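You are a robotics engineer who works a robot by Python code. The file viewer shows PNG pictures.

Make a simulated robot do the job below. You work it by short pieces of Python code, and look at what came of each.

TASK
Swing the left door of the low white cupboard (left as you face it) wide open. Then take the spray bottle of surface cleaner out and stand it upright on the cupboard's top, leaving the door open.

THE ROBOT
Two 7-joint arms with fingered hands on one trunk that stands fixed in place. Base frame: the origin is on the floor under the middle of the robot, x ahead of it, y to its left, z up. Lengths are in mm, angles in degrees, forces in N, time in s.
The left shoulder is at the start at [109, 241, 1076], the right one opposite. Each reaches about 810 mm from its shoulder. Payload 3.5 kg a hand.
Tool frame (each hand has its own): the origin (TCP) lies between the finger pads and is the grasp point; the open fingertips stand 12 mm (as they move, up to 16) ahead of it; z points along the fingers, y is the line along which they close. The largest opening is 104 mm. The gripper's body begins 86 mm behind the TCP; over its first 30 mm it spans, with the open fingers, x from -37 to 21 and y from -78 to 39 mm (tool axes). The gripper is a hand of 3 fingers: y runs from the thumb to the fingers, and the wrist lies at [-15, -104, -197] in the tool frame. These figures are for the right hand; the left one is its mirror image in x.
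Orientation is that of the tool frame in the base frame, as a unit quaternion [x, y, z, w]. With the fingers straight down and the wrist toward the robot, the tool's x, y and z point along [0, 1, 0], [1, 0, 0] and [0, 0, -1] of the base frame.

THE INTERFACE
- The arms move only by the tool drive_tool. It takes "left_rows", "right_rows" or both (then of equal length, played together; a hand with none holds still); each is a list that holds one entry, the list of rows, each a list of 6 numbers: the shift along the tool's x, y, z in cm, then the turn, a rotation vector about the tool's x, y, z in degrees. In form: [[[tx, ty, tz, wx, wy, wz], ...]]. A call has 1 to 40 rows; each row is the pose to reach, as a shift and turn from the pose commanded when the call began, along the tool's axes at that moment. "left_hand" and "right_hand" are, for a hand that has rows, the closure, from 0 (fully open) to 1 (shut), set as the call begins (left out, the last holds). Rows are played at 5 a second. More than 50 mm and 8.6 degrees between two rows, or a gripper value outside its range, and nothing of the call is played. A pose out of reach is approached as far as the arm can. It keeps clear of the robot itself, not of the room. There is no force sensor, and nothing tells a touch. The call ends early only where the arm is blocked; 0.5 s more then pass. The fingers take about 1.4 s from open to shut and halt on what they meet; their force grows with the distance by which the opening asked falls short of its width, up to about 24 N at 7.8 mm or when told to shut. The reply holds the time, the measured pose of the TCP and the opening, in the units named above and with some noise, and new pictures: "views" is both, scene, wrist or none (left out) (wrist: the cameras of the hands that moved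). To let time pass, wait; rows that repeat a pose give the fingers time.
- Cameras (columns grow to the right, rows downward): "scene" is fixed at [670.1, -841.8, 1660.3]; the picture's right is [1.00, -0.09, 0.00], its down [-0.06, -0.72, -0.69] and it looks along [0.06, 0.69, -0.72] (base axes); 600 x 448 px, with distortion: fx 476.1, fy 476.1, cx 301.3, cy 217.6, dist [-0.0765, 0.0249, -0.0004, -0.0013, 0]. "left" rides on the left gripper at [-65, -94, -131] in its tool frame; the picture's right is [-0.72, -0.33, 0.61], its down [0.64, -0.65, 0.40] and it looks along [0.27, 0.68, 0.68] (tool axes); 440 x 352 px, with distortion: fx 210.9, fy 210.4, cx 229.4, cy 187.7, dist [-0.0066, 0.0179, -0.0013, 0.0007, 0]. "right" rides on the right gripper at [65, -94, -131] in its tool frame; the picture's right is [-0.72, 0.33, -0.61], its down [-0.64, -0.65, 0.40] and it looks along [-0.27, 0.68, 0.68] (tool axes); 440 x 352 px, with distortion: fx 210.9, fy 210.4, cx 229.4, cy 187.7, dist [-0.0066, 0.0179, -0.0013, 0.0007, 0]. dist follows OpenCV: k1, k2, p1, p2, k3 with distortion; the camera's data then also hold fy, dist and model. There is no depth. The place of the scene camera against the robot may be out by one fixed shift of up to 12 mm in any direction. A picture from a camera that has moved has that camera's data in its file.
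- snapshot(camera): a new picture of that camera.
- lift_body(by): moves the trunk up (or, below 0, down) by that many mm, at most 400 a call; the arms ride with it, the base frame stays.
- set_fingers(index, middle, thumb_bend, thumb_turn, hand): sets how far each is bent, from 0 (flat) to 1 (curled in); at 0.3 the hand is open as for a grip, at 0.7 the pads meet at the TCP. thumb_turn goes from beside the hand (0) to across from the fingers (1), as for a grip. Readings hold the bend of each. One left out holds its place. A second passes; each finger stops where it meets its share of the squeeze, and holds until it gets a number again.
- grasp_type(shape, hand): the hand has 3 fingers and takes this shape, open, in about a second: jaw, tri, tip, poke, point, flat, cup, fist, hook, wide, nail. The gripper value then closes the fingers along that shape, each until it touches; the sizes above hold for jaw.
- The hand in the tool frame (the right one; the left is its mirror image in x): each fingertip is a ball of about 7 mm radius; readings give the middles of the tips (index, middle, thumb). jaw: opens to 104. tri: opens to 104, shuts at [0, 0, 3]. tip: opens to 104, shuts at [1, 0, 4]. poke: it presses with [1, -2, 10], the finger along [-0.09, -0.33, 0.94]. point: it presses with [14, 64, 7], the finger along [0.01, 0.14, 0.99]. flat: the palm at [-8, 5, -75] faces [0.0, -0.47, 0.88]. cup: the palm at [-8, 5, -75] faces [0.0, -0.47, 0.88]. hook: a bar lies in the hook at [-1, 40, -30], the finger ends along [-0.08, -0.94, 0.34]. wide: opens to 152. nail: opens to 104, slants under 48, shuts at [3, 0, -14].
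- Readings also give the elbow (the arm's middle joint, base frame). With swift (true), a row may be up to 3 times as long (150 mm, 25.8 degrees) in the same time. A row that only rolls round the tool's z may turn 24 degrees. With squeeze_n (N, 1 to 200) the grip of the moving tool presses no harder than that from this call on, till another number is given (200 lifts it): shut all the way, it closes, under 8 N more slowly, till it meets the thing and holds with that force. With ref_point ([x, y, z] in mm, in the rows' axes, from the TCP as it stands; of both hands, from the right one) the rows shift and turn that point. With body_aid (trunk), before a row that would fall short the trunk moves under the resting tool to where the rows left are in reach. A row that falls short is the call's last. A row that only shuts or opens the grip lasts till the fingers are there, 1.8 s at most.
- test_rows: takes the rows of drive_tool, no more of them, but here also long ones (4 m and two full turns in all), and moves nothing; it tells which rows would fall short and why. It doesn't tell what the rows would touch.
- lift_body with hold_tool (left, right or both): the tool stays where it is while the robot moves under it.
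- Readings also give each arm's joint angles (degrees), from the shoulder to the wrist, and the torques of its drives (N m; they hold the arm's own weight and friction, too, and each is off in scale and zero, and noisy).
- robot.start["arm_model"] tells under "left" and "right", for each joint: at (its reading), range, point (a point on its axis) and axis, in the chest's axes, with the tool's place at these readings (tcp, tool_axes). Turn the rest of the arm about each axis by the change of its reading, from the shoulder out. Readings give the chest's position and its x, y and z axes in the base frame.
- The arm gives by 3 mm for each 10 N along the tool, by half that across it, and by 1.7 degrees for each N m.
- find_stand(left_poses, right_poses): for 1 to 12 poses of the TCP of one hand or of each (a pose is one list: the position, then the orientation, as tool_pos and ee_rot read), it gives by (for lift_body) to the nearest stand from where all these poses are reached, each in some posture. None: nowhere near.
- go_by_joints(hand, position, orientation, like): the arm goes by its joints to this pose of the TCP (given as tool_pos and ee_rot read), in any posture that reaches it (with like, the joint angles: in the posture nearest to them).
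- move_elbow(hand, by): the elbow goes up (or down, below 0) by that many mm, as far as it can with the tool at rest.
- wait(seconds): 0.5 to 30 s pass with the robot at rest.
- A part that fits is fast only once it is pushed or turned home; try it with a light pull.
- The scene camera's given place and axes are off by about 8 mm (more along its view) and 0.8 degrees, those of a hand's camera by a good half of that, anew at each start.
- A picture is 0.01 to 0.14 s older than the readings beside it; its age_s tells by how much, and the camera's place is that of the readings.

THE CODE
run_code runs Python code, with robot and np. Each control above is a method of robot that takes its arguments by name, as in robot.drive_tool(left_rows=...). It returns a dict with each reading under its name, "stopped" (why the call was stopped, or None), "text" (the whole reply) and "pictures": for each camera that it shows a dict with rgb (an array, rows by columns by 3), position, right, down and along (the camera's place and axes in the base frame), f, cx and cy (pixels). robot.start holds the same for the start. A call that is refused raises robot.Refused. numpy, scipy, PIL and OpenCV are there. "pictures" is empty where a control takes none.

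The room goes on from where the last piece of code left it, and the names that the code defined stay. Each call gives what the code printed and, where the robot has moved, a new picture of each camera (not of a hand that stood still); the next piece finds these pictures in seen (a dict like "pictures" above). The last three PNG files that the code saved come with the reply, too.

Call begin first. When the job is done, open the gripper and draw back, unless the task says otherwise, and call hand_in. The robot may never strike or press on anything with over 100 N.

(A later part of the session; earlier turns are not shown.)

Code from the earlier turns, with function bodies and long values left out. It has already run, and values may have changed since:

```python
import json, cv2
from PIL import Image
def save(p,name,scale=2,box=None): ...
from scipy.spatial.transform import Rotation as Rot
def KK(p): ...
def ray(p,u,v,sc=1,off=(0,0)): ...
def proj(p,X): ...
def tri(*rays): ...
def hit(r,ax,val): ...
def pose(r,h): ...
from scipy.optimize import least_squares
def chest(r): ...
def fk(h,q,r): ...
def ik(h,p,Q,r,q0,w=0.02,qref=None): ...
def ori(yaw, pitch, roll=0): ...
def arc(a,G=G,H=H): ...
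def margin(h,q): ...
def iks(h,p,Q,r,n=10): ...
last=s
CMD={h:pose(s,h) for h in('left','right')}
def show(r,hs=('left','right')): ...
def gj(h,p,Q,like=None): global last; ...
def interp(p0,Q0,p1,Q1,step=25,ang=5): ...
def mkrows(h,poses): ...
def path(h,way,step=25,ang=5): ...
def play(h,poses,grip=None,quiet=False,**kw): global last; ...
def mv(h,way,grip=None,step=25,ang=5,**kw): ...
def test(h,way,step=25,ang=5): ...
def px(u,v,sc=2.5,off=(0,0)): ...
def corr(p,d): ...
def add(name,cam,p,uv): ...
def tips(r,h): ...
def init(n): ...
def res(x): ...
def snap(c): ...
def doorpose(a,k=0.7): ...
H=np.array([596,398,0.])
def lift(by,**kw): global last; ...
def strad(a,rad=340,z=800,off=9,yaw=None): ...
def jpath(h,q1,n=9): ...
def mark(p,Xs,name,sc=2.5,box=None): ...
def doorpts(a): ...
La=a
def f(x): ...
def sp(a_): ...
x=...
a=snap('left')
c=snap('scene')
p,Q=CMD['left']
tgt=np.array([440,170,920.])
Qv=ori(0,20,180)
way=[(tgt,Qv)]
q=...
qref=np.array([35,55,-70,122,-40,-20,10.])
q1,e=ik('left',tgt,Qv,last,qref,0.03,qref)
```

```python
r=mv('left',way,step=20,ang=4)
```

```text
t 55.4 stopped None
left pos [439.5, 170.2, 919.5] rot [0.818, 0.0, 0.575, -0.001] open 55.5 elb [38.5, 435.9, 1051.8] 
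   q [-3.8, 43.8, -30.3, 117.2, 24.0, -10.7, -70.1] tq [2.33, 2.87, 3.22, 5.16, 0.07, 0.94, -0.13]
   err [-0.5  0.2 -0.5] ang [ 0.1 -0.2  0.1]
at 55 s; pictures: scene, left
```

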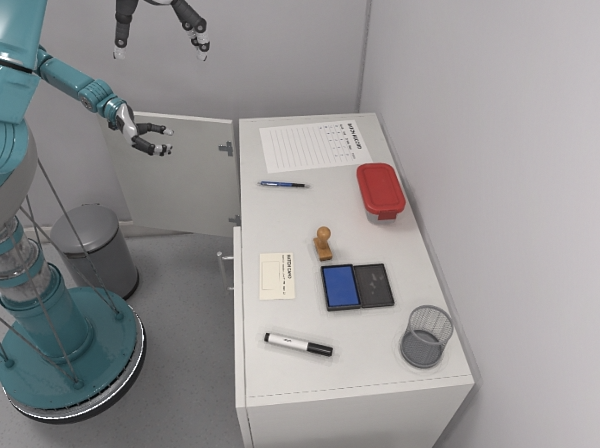

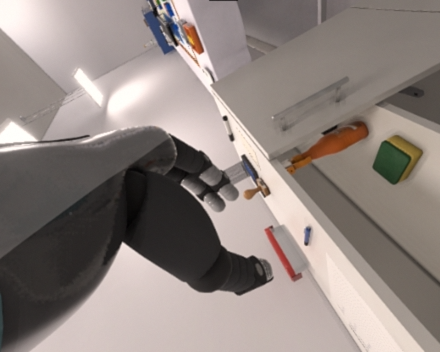

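```python
V1=snap('left')
r=lift(-100)
way=[([480,170,690],ori(5,15,180))]
test('left',way)
r=mv('left',way,grip=0.0)
V2=snap('left')
def upright(p,name,sc=2.5):
    # rotate the picture so that base z is up at its centre
    up=np.array([p['right'][2],p['down'][2]]);ang=np.degrees(np.arctan2(up[0],-up[1]))
    im=Image.fromarray(p['rgb']);im=im.resize((int(im.width*sc),int(im.height*sc)),Image.BICUBIC).rotate(ang,Image.BICUBIC,expand=True);im.save(name)
save(V1,'a.png',2.5);save(V2,'b.png',2.5);upright(V2,'c.png')
```

```text
t 57.2 stopped None
left pos [438.8, 171.2, 821.2] rot [0.819, 0.0, 0.574, 0.0] open 55.5 elb [51.6, 454.2, 965.2] 
   q [-3.5, 47.3, -31.5, 121.2, 1.1, -9.6, -47.3] tq [1.93, 2.23, 3.15, 4.78, -0.03, 0.95, -0.15]
right pos [536.6, -183.5, 1242.6] rot [0.707, 0.707, -0.001, -0.001] open 103.7 elb [341.9, -366.9, 1236.7] 
   q [106.6, 28.9, -47.7, 91.5, 63.0, -115.5, 46.9] tq [12.81, -1.32, 4.22, -0.19, -0.25, 0.39, 0.03]
[52.5, -1.5, 1181.0] [[0.9891, 0.0, -0.1475], [0.0, 1.0, 0.0001], [0.1475, -0.0001, 0.9891]] [-275.0, 479.0]
every row is in reach
left fingertips at the last pose, as now bent (base frame): [[487.0, 134.0, 682.0], [491.0, 135.0, 698.0], [481.0, 205.0, 688.0]]
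t 58.9 stopped None
left pos [480.3, 168.4, 688.6] rot [0.793, 0.036, 0.607, -0.028] open 97.1 elb [62.8, 352.1, 898.4] 
   q [1.8, 24.8, -30.2, 82.7, -8.0, 14.5, -55.5] tq [1.88, 0.5, 2.25, 5.39, 0.16, 0.86, -0.15]
   err [ 0.3 -1.6 -1.4] ang [0.  0.1 0.2]
at 59 s; pictures: scene, right, left, a.png, b.png, c.png
```

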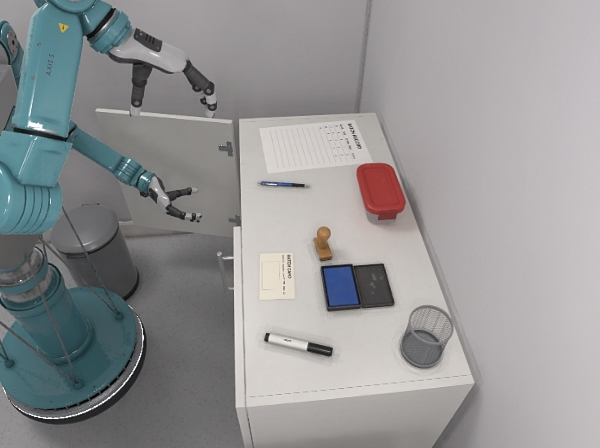

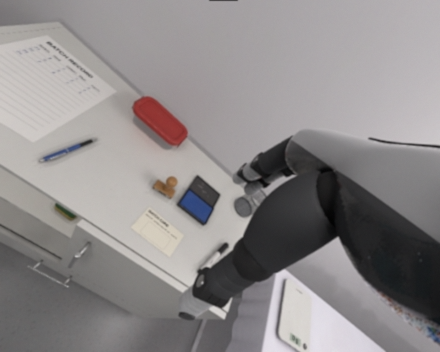

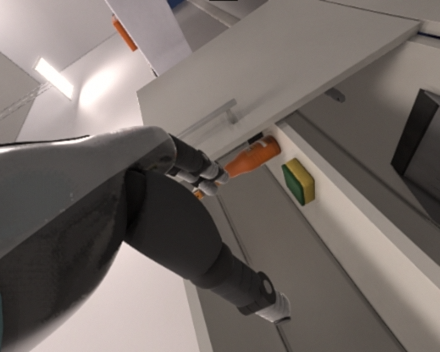

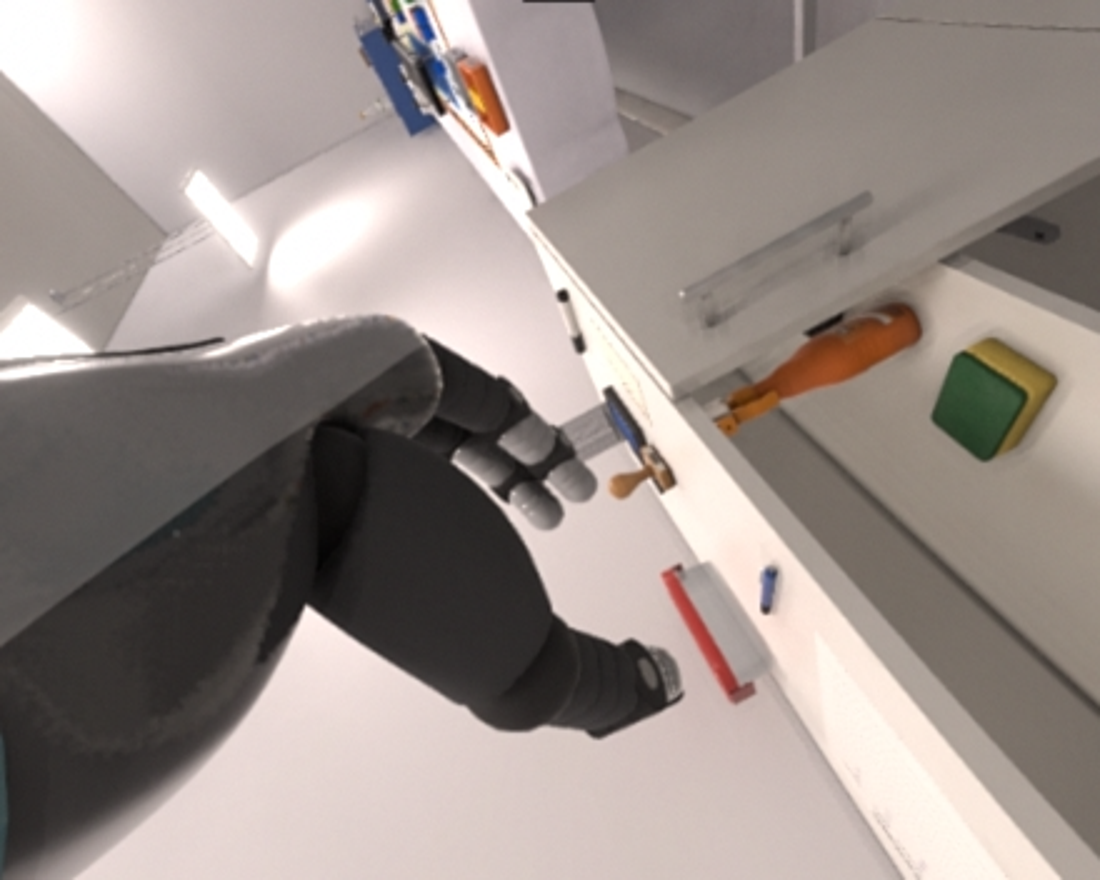

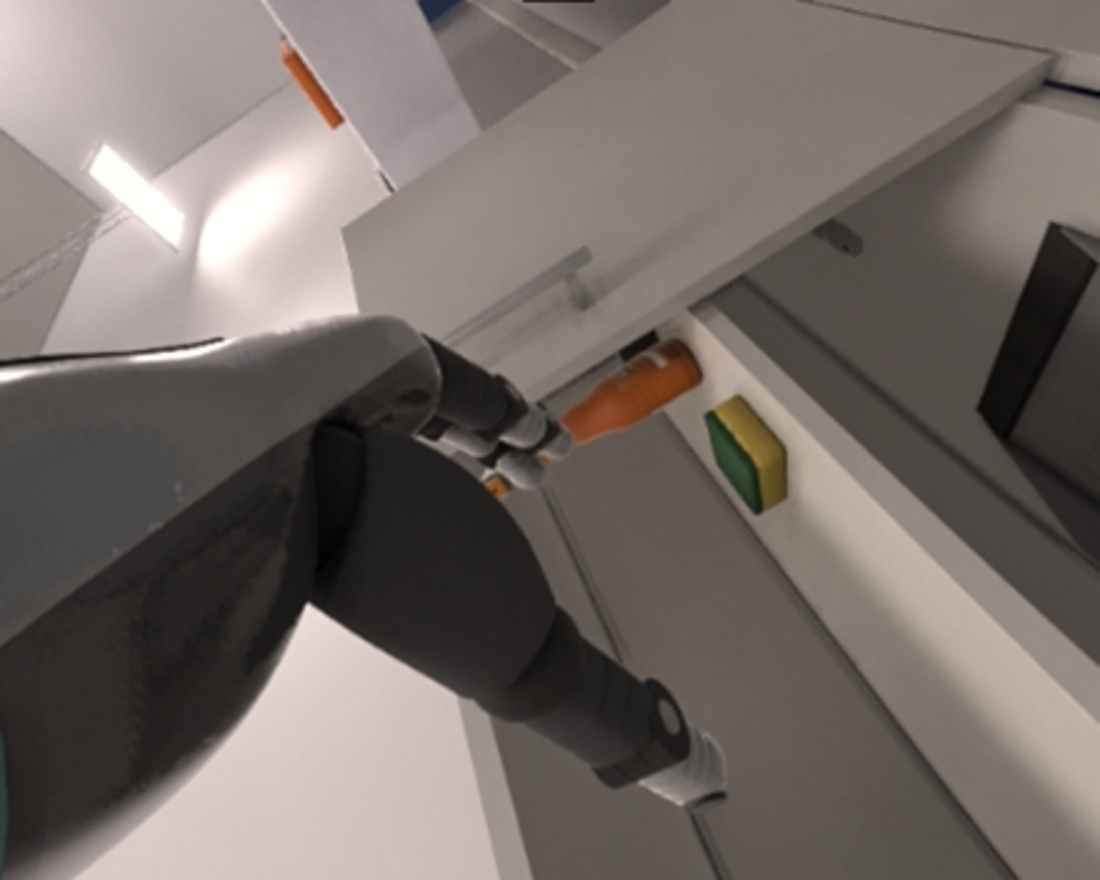

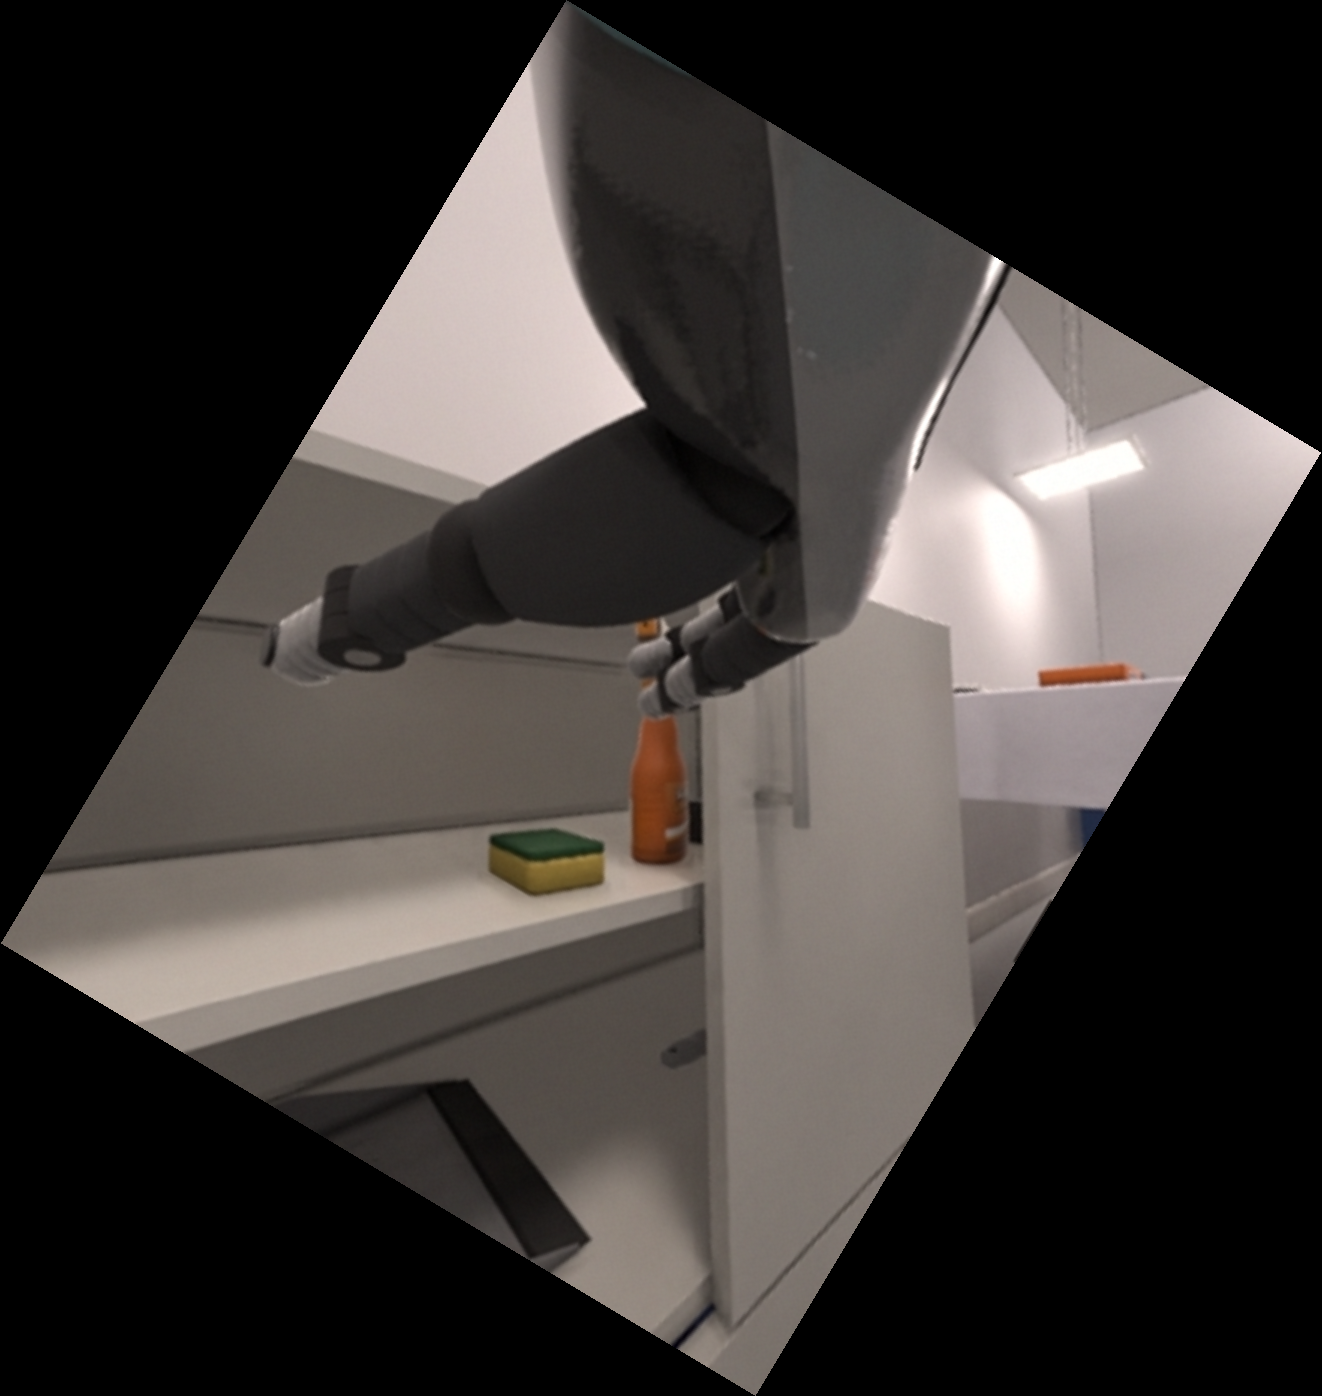

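```python
print('base',*tri(ray(La,600,406,2.5),ray(V1,905,325,2.5),ray(V2,685,361,2.5)))
print('neck',*tri(ray(La,520,337,2.5),ray(V1,778,386,2.5),ray(V2,570,430,2.5)))
print('nozzle',*tri(ray(V1,731,427,2.5),ray(V2,497,487,2.5)))
for n,(u1,v1,u2,v2) in {'sp_near_top':(1025,397,752,465),'sp_left_top':(985,460,760,513),'sp_right_top':(962,352,712,411),'sp_near_bot':(1056,383,785,452)}.items():
    print(n,*tri(ray(V1,u1,v1,2.5),ray(V2,u2,v2,2.5)))
# shelf front edge as a line along y
def line_y(obs):
    def f(x):
        e=[]
        for p,u,v in obs:
            o_,d=ray(p,u,v,2.5);n=np.array([-d[2],d[0]]);n/=np.linalg.norm(n);e.append(n@(x-o_[[0,2]]))
        return e
    o_=least_squares(f,[620,550.]);return o_.x,o_.fun
print('shelf edge',line_y([(V1,945,264),(V1,1098,335),(V2,692,311),(V2,1098,724),(La,645,430),(La,580,622)]))
print('top underside',line_y([(V1,690,398),(V1,1098,845),(V2,490,715),(V2,530,878)]))
print('top upper',line_y([(V1,675,402),(V1,1060,878),(V2,461,700),(V2,495,878)]))
print('shelf back',line_y([(V1,780,405),(V1,1098,712),(V2,665,412),(V2,1018,878)]))
print('door edge',*tri(ray(V1,672,397,2.5),ray(La,487,283,2.5)))
```

```text
base [699.3 -81.1 567.4] [1.  2.2 1.5]
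neck [719.  -98.8 693.3] [5.2 2.8 2.4]
nozzle [681.1 -53.  771. ] [1. 1.]
sp_near_top [675.4  59.6 586. ] [1.2 1.2]
sp_left_top [767.2  51.2 585.2] [1. 1.]
sp_right_top [672.    0.4 584. ] [0.6 0.6]
sp_near_bot [676.7  61.7 561.6] [0.1 0.1]
shelf edge (array([629.7, 556.3]), array([ 0.7,  0.4, -0.2,  0. , -1.2,  0.2]))
top underside (array([613., 802.]), array([-3.2,  3.1,  0.8, -0.7]))
top upper (array([612.8, 818.1]), array([ 0.8, -0.8,  1.8, -1.7]))
shelf back (array([1027.4,  558. ]), array([ 2.4, -2.5, -1.8,  1.9]))
door edge [606.9 -49.3 817.8] [0.7 0.7]
at 59 s; pictures: none, as the robot has not moved
```

```python
def view(p,target,name=None,fov=50,size=(900,900),marks=None):
    o_=np.array(p['position']);al=np.array(target,float)-o_;al/=np.linalg.norm(al)
    ri=np.cross(al,[0,0,1]);ri/=np.linalg.norm(ri);dn=np.cross(al,ri)
    W,Hh=size;f=W/2/np.tan(np.radians(fov/2))
    u,v=np.meshgrid(np.arange(W),np.arange(Hh))
    D=((u-W/2)/f)[...,None]*ri+((v-Hh/2)/f)[...,None]*dn+al
    C=D@np.array([p['right'],p['down'],p['along']]).T
    zz=np.maximum(C[...,2],1e-3);x=C[...,0]/zz;y=C[...,1]/zz;r2=x*x+y*y;k1,k2,p1,p2,_=p['dist']
    g=1+k1*r2+k2*r2*r2
    mx=(x*g+2*p1*x*y+p2*(r2+2*x*x))*p['f']+p['cx'];my=(y*g+p1*(r2+2*y*y)+2*p2*x*y)*p['fy']+p['cy']
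    im=cv2.remap(p['rgb'],mx.astype(np.float32),my.astype(np.float32),cv2.INTER_CUBIC)
    q=dict(position=o_,right=ri,down=dn,along=al,f=f,fy=f,cx=W/2,cy=Hh/2,dist=np.zeros(5),rgb=im.copy())
    if marks is not None:
        for uv in proj(q,marks):
            if np.abs(uv).max()<5000: cv2.circle(im,(int(round(uv[0])),int(round(uv[1]))),3,(0,255,255),-1)
    if name: Image.fromarray(im).save(name)
    return q
r=lift(-110,hold_tool='left')
way=[([565,130,760],ori(0,0,180))]
test('left',way)
r=mv('left',way,grip=0.0)
V3=snap('left');v3=view(V3,[715,-90,670],'a.png',50)
```

```text
t 63.2 stopped None
left pos [480.2, 168.5, 689.1] rot [0.794, 0.035, 0.606, -0.027] open 97.1 elb [58.4, 403.7, 820.2] 
   q [-3.3, 35.6, -26.0, 115.6, -8.8, -4.9, -50.3] tq [0.93, 1.03, 2.24, 5.25, -0.03, 1.0, -0.15]
right pos [535.3, -182.2, 1130.9] rot [0.707, 0.707, -0.001, -0.001] open 103.7 elb [363.3, -390.0, 1140.0] 
   q [116.7, 34.4, -52.1, 100.5, 72.2, -115.2, 55.3] tq [11.56, -1.47, 4.53, -0.66, -0.25, 0.33, 0.09]
[92.2, 1.5, 1074.4] [[0.9665, 0.0, -0.2567], [0.0, 1.0, 0.0], [0.2567, 0.0, 0.9665]] [-165.0, 589.0]
every row is in reach
left fingertips at the last pose, as now bent (base frame): [[568.0, 71.0, 754.0], [569.0, 71.0, 771.0], [567.0, 190.0, 760.0]]
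t 64.8 stopped None
left pos [565.5, 131.2, 760.0] rot [0.705, 0.0, 0.709, 0.003] open 97.1 elb [136.6, 385.3, 806.6] 
   q [14.7, 32.2, -32.1, 107.3, -11.2, 2.0, -52.0] tq [2.89, 1.32, 3.18, 5.72, 0.09, 0.93, -0.1]
   err [0.5 1.2 0. ] ang [-0.2 -0.3 -0.2]
at 65 s; pictures: scene, right, left, a.png
```

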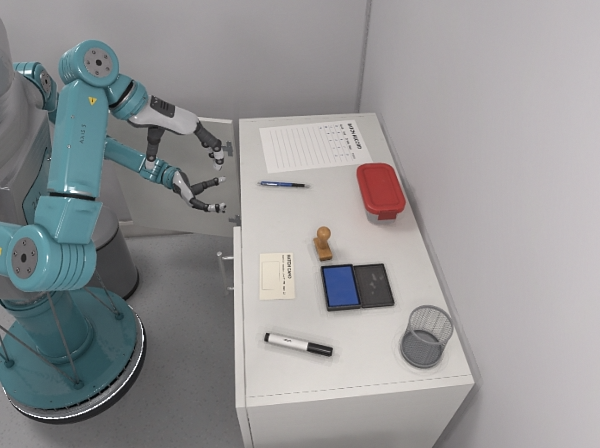

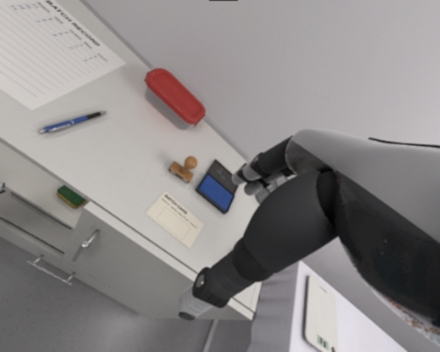

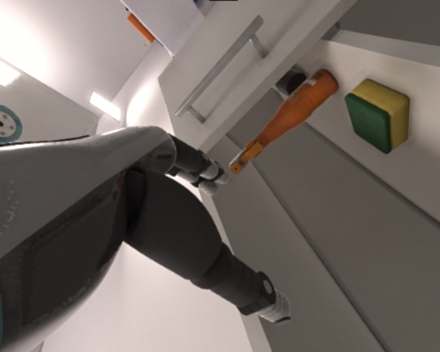

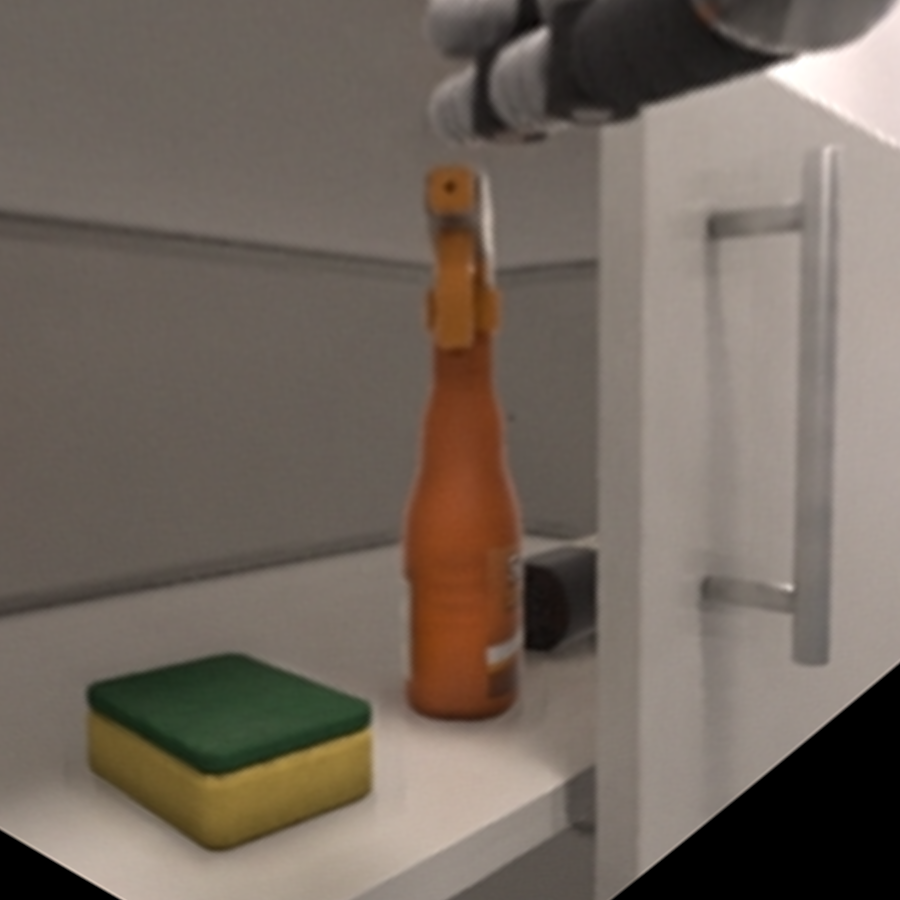

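```python
way=[([540,-10,770],ori(10,0,180))]
# stay clear of the right handle (559,-95): fingers reach y about -75, so keep back
way=[([515,0,770],ori(10,0,180))]
test('left',way)
r=mv('left',way)
V4=snap('left');v4=view(V4,[715,-90,670],'b.png',50)
way=[([530,120,740],ori(0,0,180)),([560,130,735],ori(-15,0,180)),([700,110,735],ori(-20,0,180))]
test('left',way)
q=np.array(last['left_joint angles'])
for pp,QQ in path('left',way)[::3]:
    q,e=ik('left',pp,QQ,last,q,0.03,q);P,_=fk('left',q,last);print(pp,q.round(),round(e,1),P[3].round(),P[5].round())
```

```text
every row is in reach
left fingertips at the last pose, as now bent (base frame): [[528.0, -57.0, 764.0], [529.0, -57.0, 781.0], [506.0, 60.0, 770.0]]
t 68.7 stopped None
left pos [515.1, 2.2, 769.9] rot [0.702, 0.063, 0.707, -0.06] open 97.1 elb [65.2, 216.4, 772.8] 
   q [1.2, -1.7, -32.9, 109.2, -32.7, -8.9, -66.7] tq [1.58, -4.39, -1.77, 6.37, 0.07, 0.93, -0.09]
   err [ 0.1  2.2 -0.1] ang [-0.2 -0.4 -0. ]
every row is in reach
left fingertips at the last pose, as now bent (base frame): [[683.0, 54.0, 730.0], [683.0, 54.0, 747.0], [722.0, 166.0, 736.0]]
[518.  24. 764.] [  3.   5. -33. 111. -30.  -9. -62.] 0.0 [ 75. 254. 769.] [308. 100. 779.]
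[527.  96. 746.] [  6.  23. -31. 110. -21.  -1. -53.] 0.0 [ 95. 349. 786.] [326. 193. 761.]
[550.  126.7 736.7] [ 18.  38. -37. 101. -17.  14. -42.] 0.0 [148. 413. 821.] [374. 264. 752.]
[606.7 123.3 735. ] [ 34.  37. -46.  86. -18.  25. -34.] 0.0 [214. 407. 837.] [448. 280. 750.]
[676.7 113.3 735. ] [ 48.  29. -51.  64. -20.  35. -30.] 0.0 [279. 367. 849.] [525. 277. 750.]
at 69 s; pictures: scene, left, b.png
```

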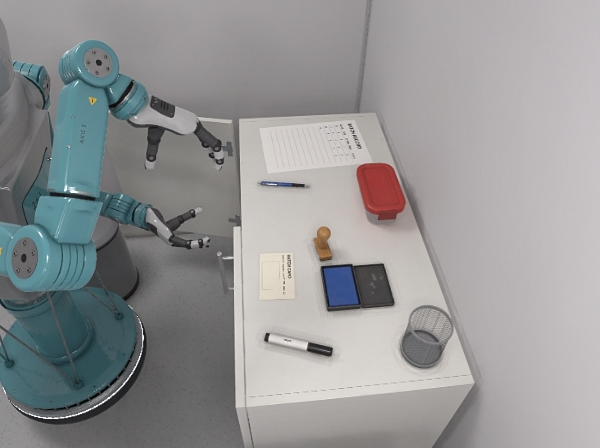

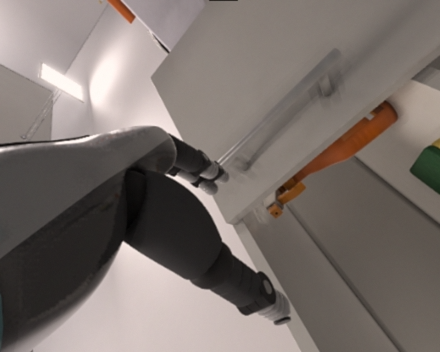

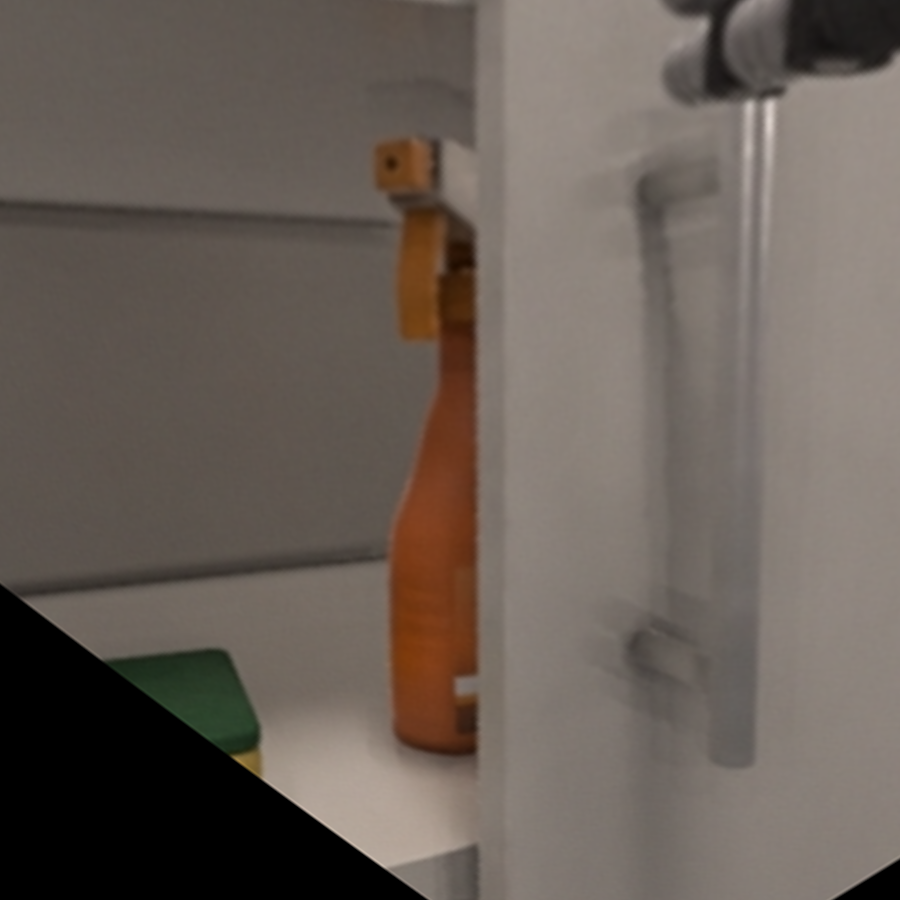

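```python
r=mv('left',[([530,120,740],ori(0,0,180))])
r=lift(-80,hold_tool='left')
```

```text
t 72.9 stopped None
left pos [529.5, 120.0, 740.3] rot [0.706, 0.0, 0.708, 0.002] open 97.1 elb [98.4, 373.9, 797.3] 
   q [7.0, 28.9, -29.6, 108.8, -16.7, 4.5, -52.9] tq [1.88, 0.95, 2.72, 5.96, 0.07, 0.76, -0.1]
   err [-0.5  0.   0.3] ang [-0.2 -0.2 -0.2]
t 75.0 stopped None
left pos [529.3, 119.7, 740.6] rot [0.706, 0.0, 0.708, 0.002] open 97.1 elb [124.0, 411.4, 734.8] 
   q [9.6, 36.5, -28.9, 130.3, -11.1, -11.2, -54.5] tq [1.9, 1.46, 2.51, 5.81, -0.03, 0.84, -0.09]
right pos [537.2, -182.0, 1052.0] rot [0.707, 0.707, -0.002, -0.002] open 103.7 elb [386.8, -405.8, 1069.7] 
   q [126.8, 38.0, -54.8, 107.1, 79.6, -115.3, 61.7] tq [10.82, -2.13, 4.62, -1.62, -0.26, 0.18, 0.04]
[127.7, -0.5, 992.0] [[0.9342, 0.0, -0.3568], [0.0, 1.0, 0.0], [0.3568, 0.0, 0.9342]] [-85.0, 669.0]
at 75 s; pictures: scene, right, left
```

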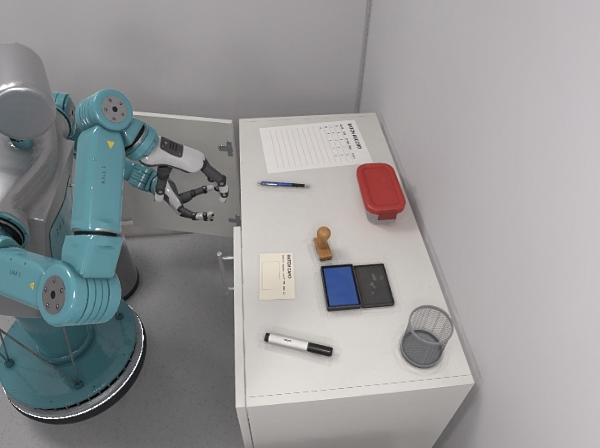

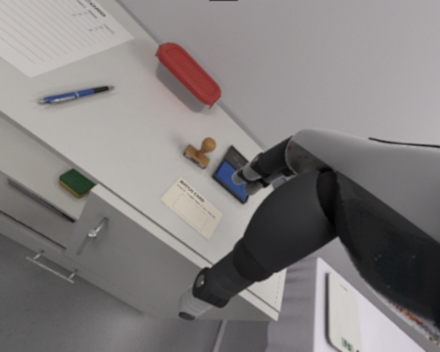

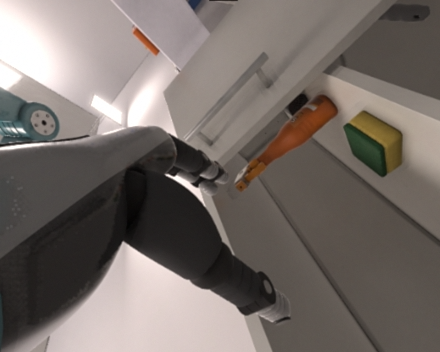

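```python
V5=snap('left');v5=view(V5,[715,-90,670],'a.png',50)
v1=view(V1,[715,-90,670],'b.png',40)
print('nozzle',*tri(ray(v3,449,187),ray(v4,391,163)))
print('trig',*tri(ray(v3,455,348),ray(v4,419,338)))
print('sp right top',*tri(ray(v3,369,705),ray(v4,258,735)))
print('sp far top',*tri(ray(v3,235,655),ray(v4,222,650)))
print('door edge inner',*tri(ray(v3,598,450),ray(v4,477,450)))
c=snap('scene');mark(c,doorpts(104),'c.png',3,(0,50,320,400))
for v in (v3,v4,v5): print(v['position'])
```

```text
nozzle [682.4 -53.  772.2] [0.6 0.6]
trig [691.8 -67.  713.2] [0.1 0.1]
sp right top [673.   -1.7 586.6] [1.9 1.9]
sp far top [759.6  -8.1 587.8] [0.4 0.4]
door edge inner [614.4 -51.8 678.7] [2. 2.]
[435.8 222.6 699.3]
[372.2  69.1 707.8]
[399.6 211.9 679.5]
at 78 s; pictures: a.png, b.png, c.png
```

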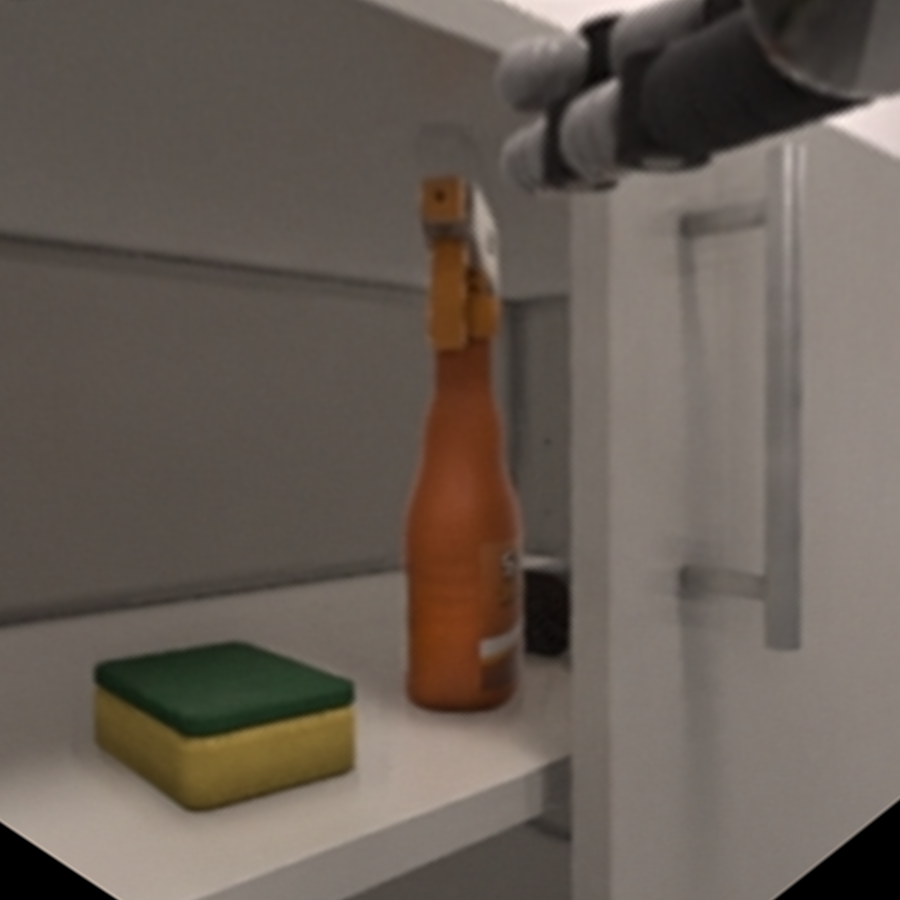

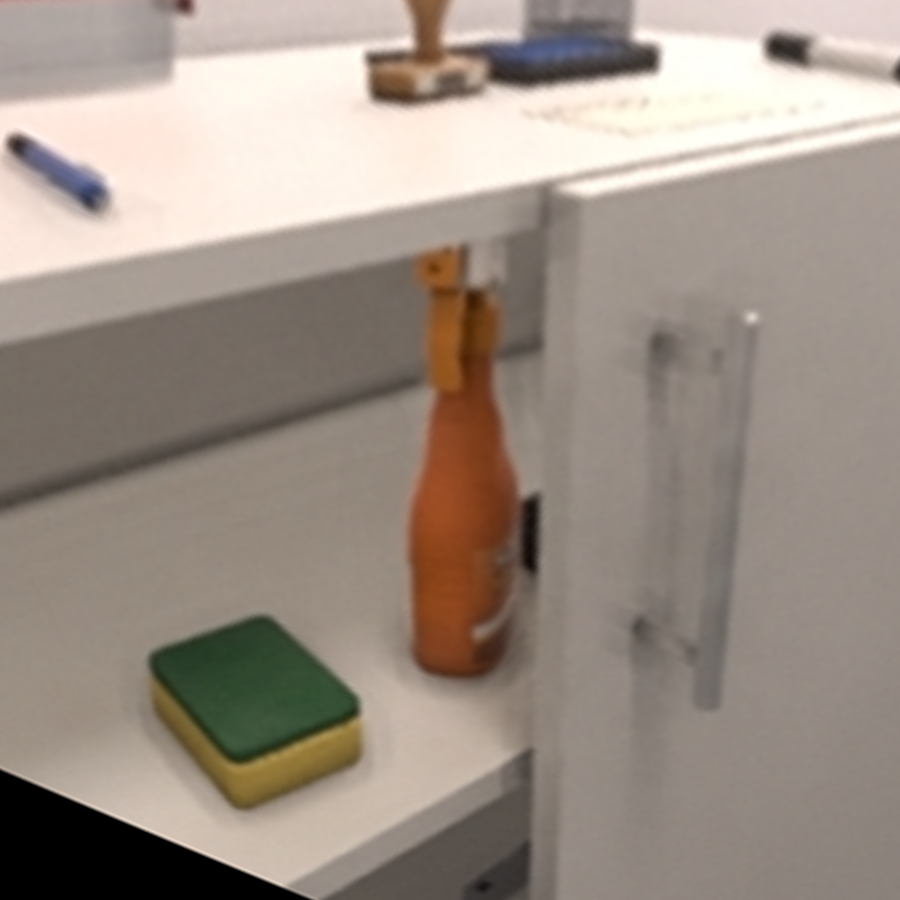

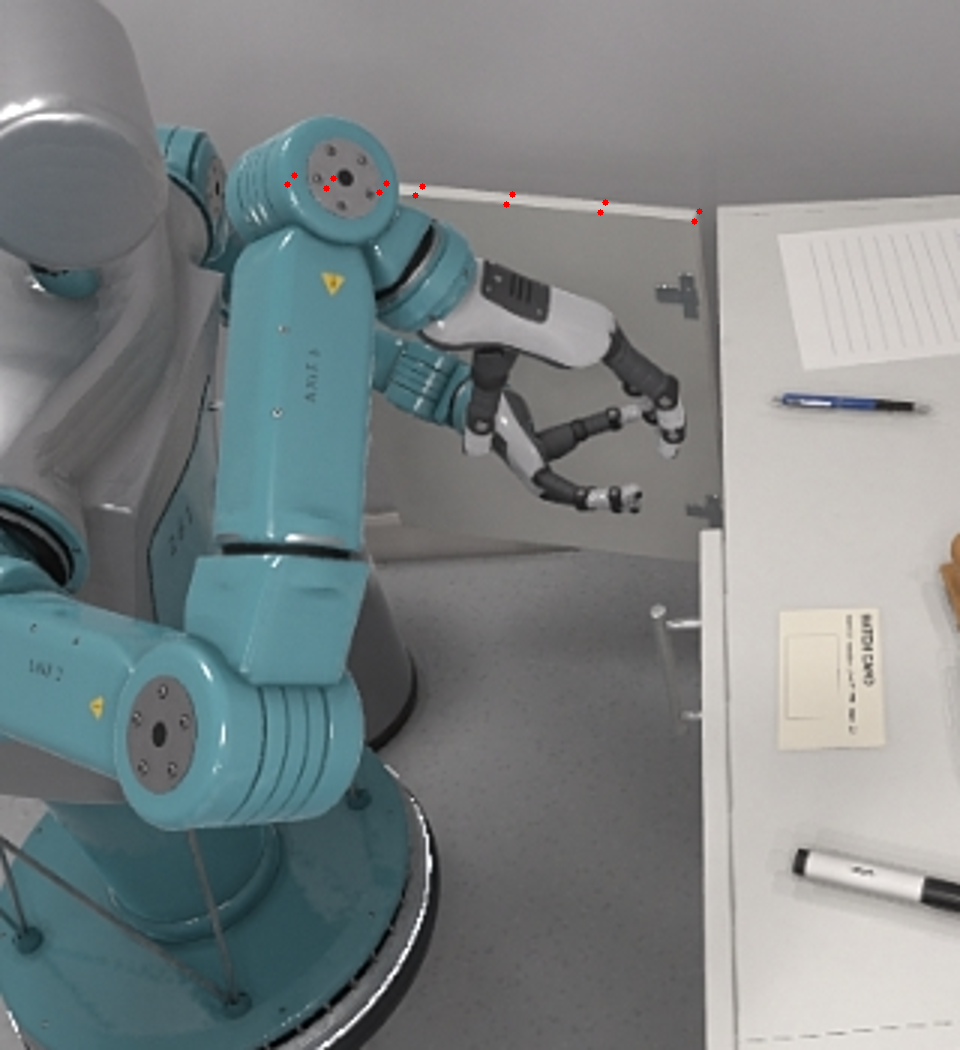

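```python
BOX={'rdoor':([597,-492,290],[615,-49,818]),'rhandle':([552,-102,604],[597,-88,776]),'top':([613,-495,800],[1043,398,818]),'shelf':([629,-477,538],[1027,380,557]),
'side':([615,380,0],[1043,398,818]),'sponge':([671,-10,556],[768,64,588]),'wall':([-500,690,0],[1100,800,2000])}
DA=104
def dbox(X,lo,hi):
    lo=np.array(lo);hi=np.array(hi);d=np.maximum(lo-X,X-hi)
    return np.linalg.norm(np.maximum(d,0),axis=-1)+np.minimum(d.max(-1),0)
def seg(a,b,ra,rb,n): return [(np.array(a)+(np.array(b)-a)*t,ra+(rb-ra)*t) for t in np.linspace(0,1,n)]
def handsph(op):
    yt=op/2+7;o=[]
    for x in(-6,11):
        o+=[('fing',)+k for k in seg([x,yt,4],[x,yt+7,-28],8,10,4)+seg([x,yt+7,-28],[x,31,-78],10,13,6)]
    o+=[('thumb',)+k for k in seg([0,-yt,2],[0,-yt-8,-30],8,12,4)+seg([0,-yt-8,-30],[0,-50,-80],12,20,4)]
    o+=[('palm',)+k for k in seg([5,12,-100],[8,-45,-120],27,32,4)+seg([15,-65,-145],[15,-90,-178],38,38,2)]
    o+=[('cam',np.array([-70,-103,-140.]),25)]
    return o
def clear(q,r,op,extra=(),n=3):
    P,T=fk('left',q,r)
    sp_=[(k,P[7]+T.apply(x),rr) for k,x,rr in list(handsph(op))+list(extra)]
    sp_+=[('upper',)+k for k in seg(P[1],P[3],55,50,6)]+[('elbow',P[3],68)]+[('fore',)+k for k in seg(P[3],P[5],50,42,8)]+[('wrist',P[5],57)]
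    X=np.array([k[1] for k in sp_]);Rr=np.array([k[2] for k in sp_]);out=[]
    for nme,(lo,hi) in BOX.items():
        d=dbox(X,lo,hi)-Rr;i=d.argmin();out.append((round(d[i]),nme,sp_[i][0]))
    d=dbox(Rot.from_euler('z',DA,degrees=True).apply(X-H),[0,-444,290],[18,0,818])-Rr;i=d.argmin();out.append((round(d[i]),'ldoor',sp_[i][0]))
    return sorted(out)[:n]
def now(op=None,extra=(),n=4): print('clear',clear(last['left_joint angles'],last,last['left_opening'] if op is None else op,extra,n))
now()
BN=np.array([712,-98,680.]);YG=-54;PG=4
def appr(back,left,yaw=YG,dz=0):
    return BN+Rot.from_euler('z',yaw,degrees=True).apply([-back,left,dz]),ori(yaw,PG,180)
W=[(np.array([590,90,700.]),ori(-25,PG,180)),(np.array([650,25,688.]),ori(-45,PG,180)),appr(65,18),appr(30,12),appr(0,0)]
print(robot.find_stand(left_poses=[[float(x) for x in np.r_[p,Q.as_quat()]] for p,Q in W[1:]]))
def fakechest(z):
    zs=[1279.6,1181,1081.9,992];xs=[26.9,53,90.3,127.7];an=np.degrees(np.arcsin([.0763,.148,.2489,.3568]))
    x=np.polyval(np.polyfit(zs,xs,2),z);a_=np.radians(np.polyval(np.polyfit(zs,an,2),z))
    return {'chest position':[x,0,z],'chest axes':[[np.cos(a_),0,-np.sin(a_)],[0,1,0],[np.sin(a_),0,np.cos(a_)]]}
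for z in (992,950,908):
    fr=fakechest(z);print(z,fr['chest position'])
    q=np.array([10,20,-15,130,-10,-10,-50.])
    for p,Q in W:
        q,e=ik('left',p,Q,fr,q,0.03,q);P,_=fk('left',q,fr);print('  ',p,q.round(),round(e,1),P[3].round(),P[5].round(),clear(q,fr,66))
```

```text
clear [(21, 'ldoor', 'elbow'), (86, 'top', 'fing'), (122, 'rdoor', 'fing'), (144, 'rhandle', 'fing')]
{'stopped': None, 'text': 'by: None', 'by': None, 'pictures': {}}
992 [np.float64(128.06671124449144), 0, 992]
   [590.  90. 700.] [ 47.  49. -57. 104. -18.  16. -23.] 0.0 [256. 451. 796.] [457. 267. 729.] [(-55, 'ldoor', 'elbow'), (88, 'top', 'fing'), (95, 'rdoor', 'fing')]
   [650.  25. 688.] [ 68.  30. -67.  68. -24.  48. -15.] 0.0 [354. 368. 805.] [585. 237. 717.] [(1, 'ldoor', 'elbow'), (31, 'top', 'wrist'), (36, 'rdoor', 'fing')]
   [688.4 -34.8 680. ] [ 80.   2. -69.  16. -25.  76. -22.] 0.9 [411. 223. 837.] [657. 185. 709.] [(10, 'rdoor', 'fing'), (16, 'top', 'fore'), (38, 'shelf', 'cam')]
   [704.1 -66.7 680. ] [ 81.  -3. -69.  12. -25.  73. -22.] 13.5 [412. 195. 846.] [657. 153. 717.] [(5, 'rdoor', 'fing'), (9, 'top', 'fore'), (37, 'rhandle', 'fing')]
   [712. -98. 680.] [ 82.  -7. -70.  11. -25.  69. -22.] 22.8 [410. 179. 849.] [654. 122. 723.] [(-4, 'rdoor', 'fing'), (6, 'top', 'fore'), (24, 'sponge', 'cam')]
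950 [np.float64(148.38690775451585), 0, 950]
   [590.  90. 700.] [ 55.  55. -61. 115. -12.  10. -24.] 0.1 [276. 474. 782.] [457. 267. 729.] [(-72, 'ldoor', 'elbow'), (88, 'top', 'fing'), (95, 'rdoor', 'fing')]
   [650.  25. 688.] [ 76.  38. -73.  82. -20.  40. -12.] 0.0 [371. 403. 788.] [585. 237. 717.] [(-36, 'ldoor', 'elbow'), (31, 'top', 'wrist'), (36, 'rdoor', 'fing')]
   [688.4 -34.8 680. ] [ 83.  18. -75.  52. -21.  58. -13.] 0.0 [421. 309. 793.] [658. 185. 709.] [(11, 'rdoor', 'fing'), (27, 'top', 'fore'), (38, 'shelf', 'cam')]
   [704.1 -66.7 680. ] [ 85.  10. -74.  40. -22.  61. -14.] 0.0 [432. 264. 798.] [674. 153. 709.] [(14, 'rdoor', 'fing'), (22, 'top', 'fore'), (32, 'sponge', 'cam')]
   [712. -98. 680.] [ 86.   1. -74.  27. -22.  65. -16.] 0.1 [437. 216. 807.] [681. 122. 709.] [(11, 'rdoor', 'palm'), (11, 'sponge', 'cam'), (16, 'top', 'fore')]
908 [np.float64(170.1086807691396), 0, 908]
   [590.  90. 700.] [ 63.  61. -63. 125.  -2.   3. -29.] 0.1 [295. 492. 768.] [457. 267. 729.] [(-56, 'ldoor', 'fore'), (88, 'top', 'fing'), (95, 'rdoor', 'fing')]
   [650.  25. 688.] [ 86.  44. -80.  94. -13.  32. -12.] 0.0 [392. 430. 778.] [585. 237. 717.] [(-67, 'ldoor', 'elbow'), (31, 'top', 'wrist'), (36, 'rdoor', 'fing')]
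   [688.4 -34.8 680. ] [ 91.  27. -81.  69. -16.  48. -10.] 0.0 [442. 350. 774.] [658. 185. 709.] [(-2, 'ldoor', 'elbow'), (11, 'rdoor', 'fing'), (30, 'top', 'fore')]
   [704.1 -66.7 680. ] [ 92.  19. -80.  61. -17.  50.  -9.] 0.0 [453. 314. 773.] [674. 153. 709.] [(14, 'rdoor', 'fing'), (27, 'top', 'fore'), (30, 'ldoor', 'elbow')]
   [712. -98. 680.] [ 92.  13. -79.  54. -18.  50.  -9.] 0.0 [460. 281. 772.] [681. 122. 709.] [(10, 'sponge', 'cam'), (11, 'rdoor', 'palm'), (24, 'top', 'fore')]
at 80 s; pictures: scene
```

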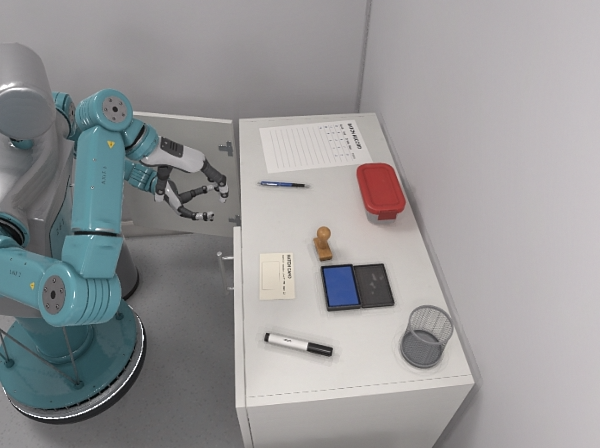

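```python
def fs(ps): return robot.find_stand(left_poses=[[float(x) for x in np.r_[p,Q.as_quat()]] for p,Q in ps])['by']
for w in W: print(w[0],fs([w]))
for yaw in (-40,-45,-50,-54,-58):
    print(yaw,[fs([(BN,ori(yaw,pt,180))]) for pt in (4,10,16)])
```

```text
[590.  90. 700.] 0.0
[650.  25. 688.] 0.0
[688.4 -34.8 680. ] None
[704.1 -66.7 680. ] None
[712. -98. 680.] None
-40 [None, None, None]
-45 [None, None, None]
-50 [None, None, None]
-54 [None, None, None]
-58 [None, None, None]
at 83 s; pictures: scene
```

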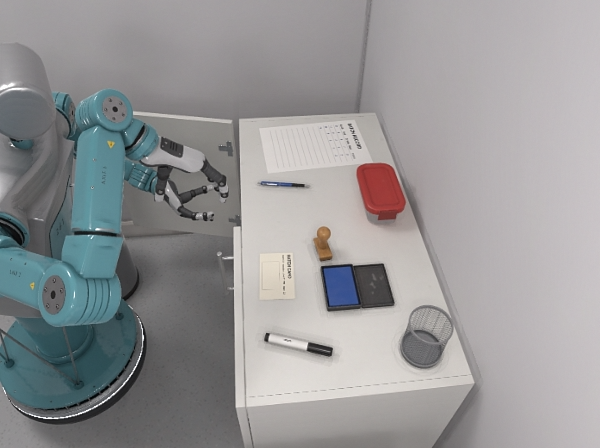

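```python
for tg in (W[2],W[4],(BN,ori(-40,4,180)),(BN,ori(-30,4,180))):
    print(robot.test_rows(left_rows=[mkrows('left',[W[0],W[1],tg])])['text']);print()
for yaw in (-20,-30,-35): print(yaw,fs([(BN,ori(yaw,4,180))]))
```

```text
every row is in reach
left fingertips at the last pose, as now bent (base frame): [[643.0, -70.0, 673.0], [644.0, -72.0, 690.0], [739.0, 0.0, 680.0]]

left hand would fall short: row 3 (row 3: the arm is stretched; short by 36.0 mm and 2.0 degrees; the last pose is in reach with the trunk moved by -50.0 mm; with body_aid the robot looks for a place from which the rows are in reach)
left fingertips at the last pose, as now bent (base frame): [[667.0, -133.0, 673.0], [668.0, -135.0, 690.0], [763.0, -63.0, 680.0]]

every row is in reach
left fingertips at the last pose, as now bent (base frame): [[677.0, -143.0, 673.0], [679.0, -145.0, 690.0], [753.0, -52.0, 680.0]]

every row is in reach
left fingertips at the last pose, as now bent (base frame): [[686.0, -149.0, 673.0], [688.0, -150.0, 690.0], [745.0, -46.0, 680.0]]

-20 0.0
-30 0.0
-35 None
at 86 s; pictures: scene
```

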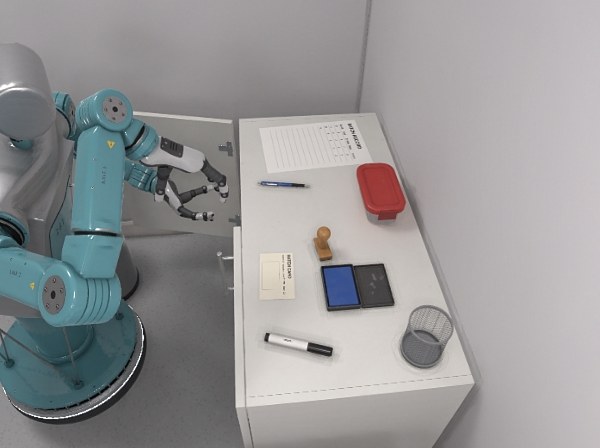

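```python
def swivel(r,h='left'):
    P,_=fk(h,r[h+'_joint angles'],r);ax=P[5]-P[1];ax/=np.linalg.norm(ax)
    for a_ in range(-40,41,10): print(a_,P[1]+Rot.from_rotvec(ax*np.radians(a_)).apply(P[3]-P[1]))
swivel(last)
def elb(by):
    global last
    r=robot.move_elbow(hand='left',by=by);last=r;show(r,('left',));now();return r
r=elb(-30)
```

```text
-40 [ 60.1 253.7 694.8]
-30 [ 67.5 296.5 697.8]
-20 [ 80.6 337.4 705.6]
-10 [ 98.9 375.  717.8]
0 [121.9 408.3 734.1]
10 [149.  436.1 754. ]
20 [179.1 457.8 776.8]
30 [211.6 472.5 801.9]
40 [245.3 479.9 828.5]
t 89.1 stopped None
left pos [529.1, 119.7, 740.4] rot [0.705, 0.0, 0.709, 0.003] open 97.1 elb [91.9, 352.5, 708.5] 
   q [3.1, 23.5, -17.6, 130.8, 44.9, -16.8, -117.7] tq [0.82, -0.44, 1.64, 6.11, 0.11, 0.86, -0.14]
clear [(85, 'top', 'fing'), (86, 'ldoor', 'elbow'), (121, 'rdoor', 'fing'), (143, 'rhandle', 'fing')]
at 89 s; pictures: scene
```

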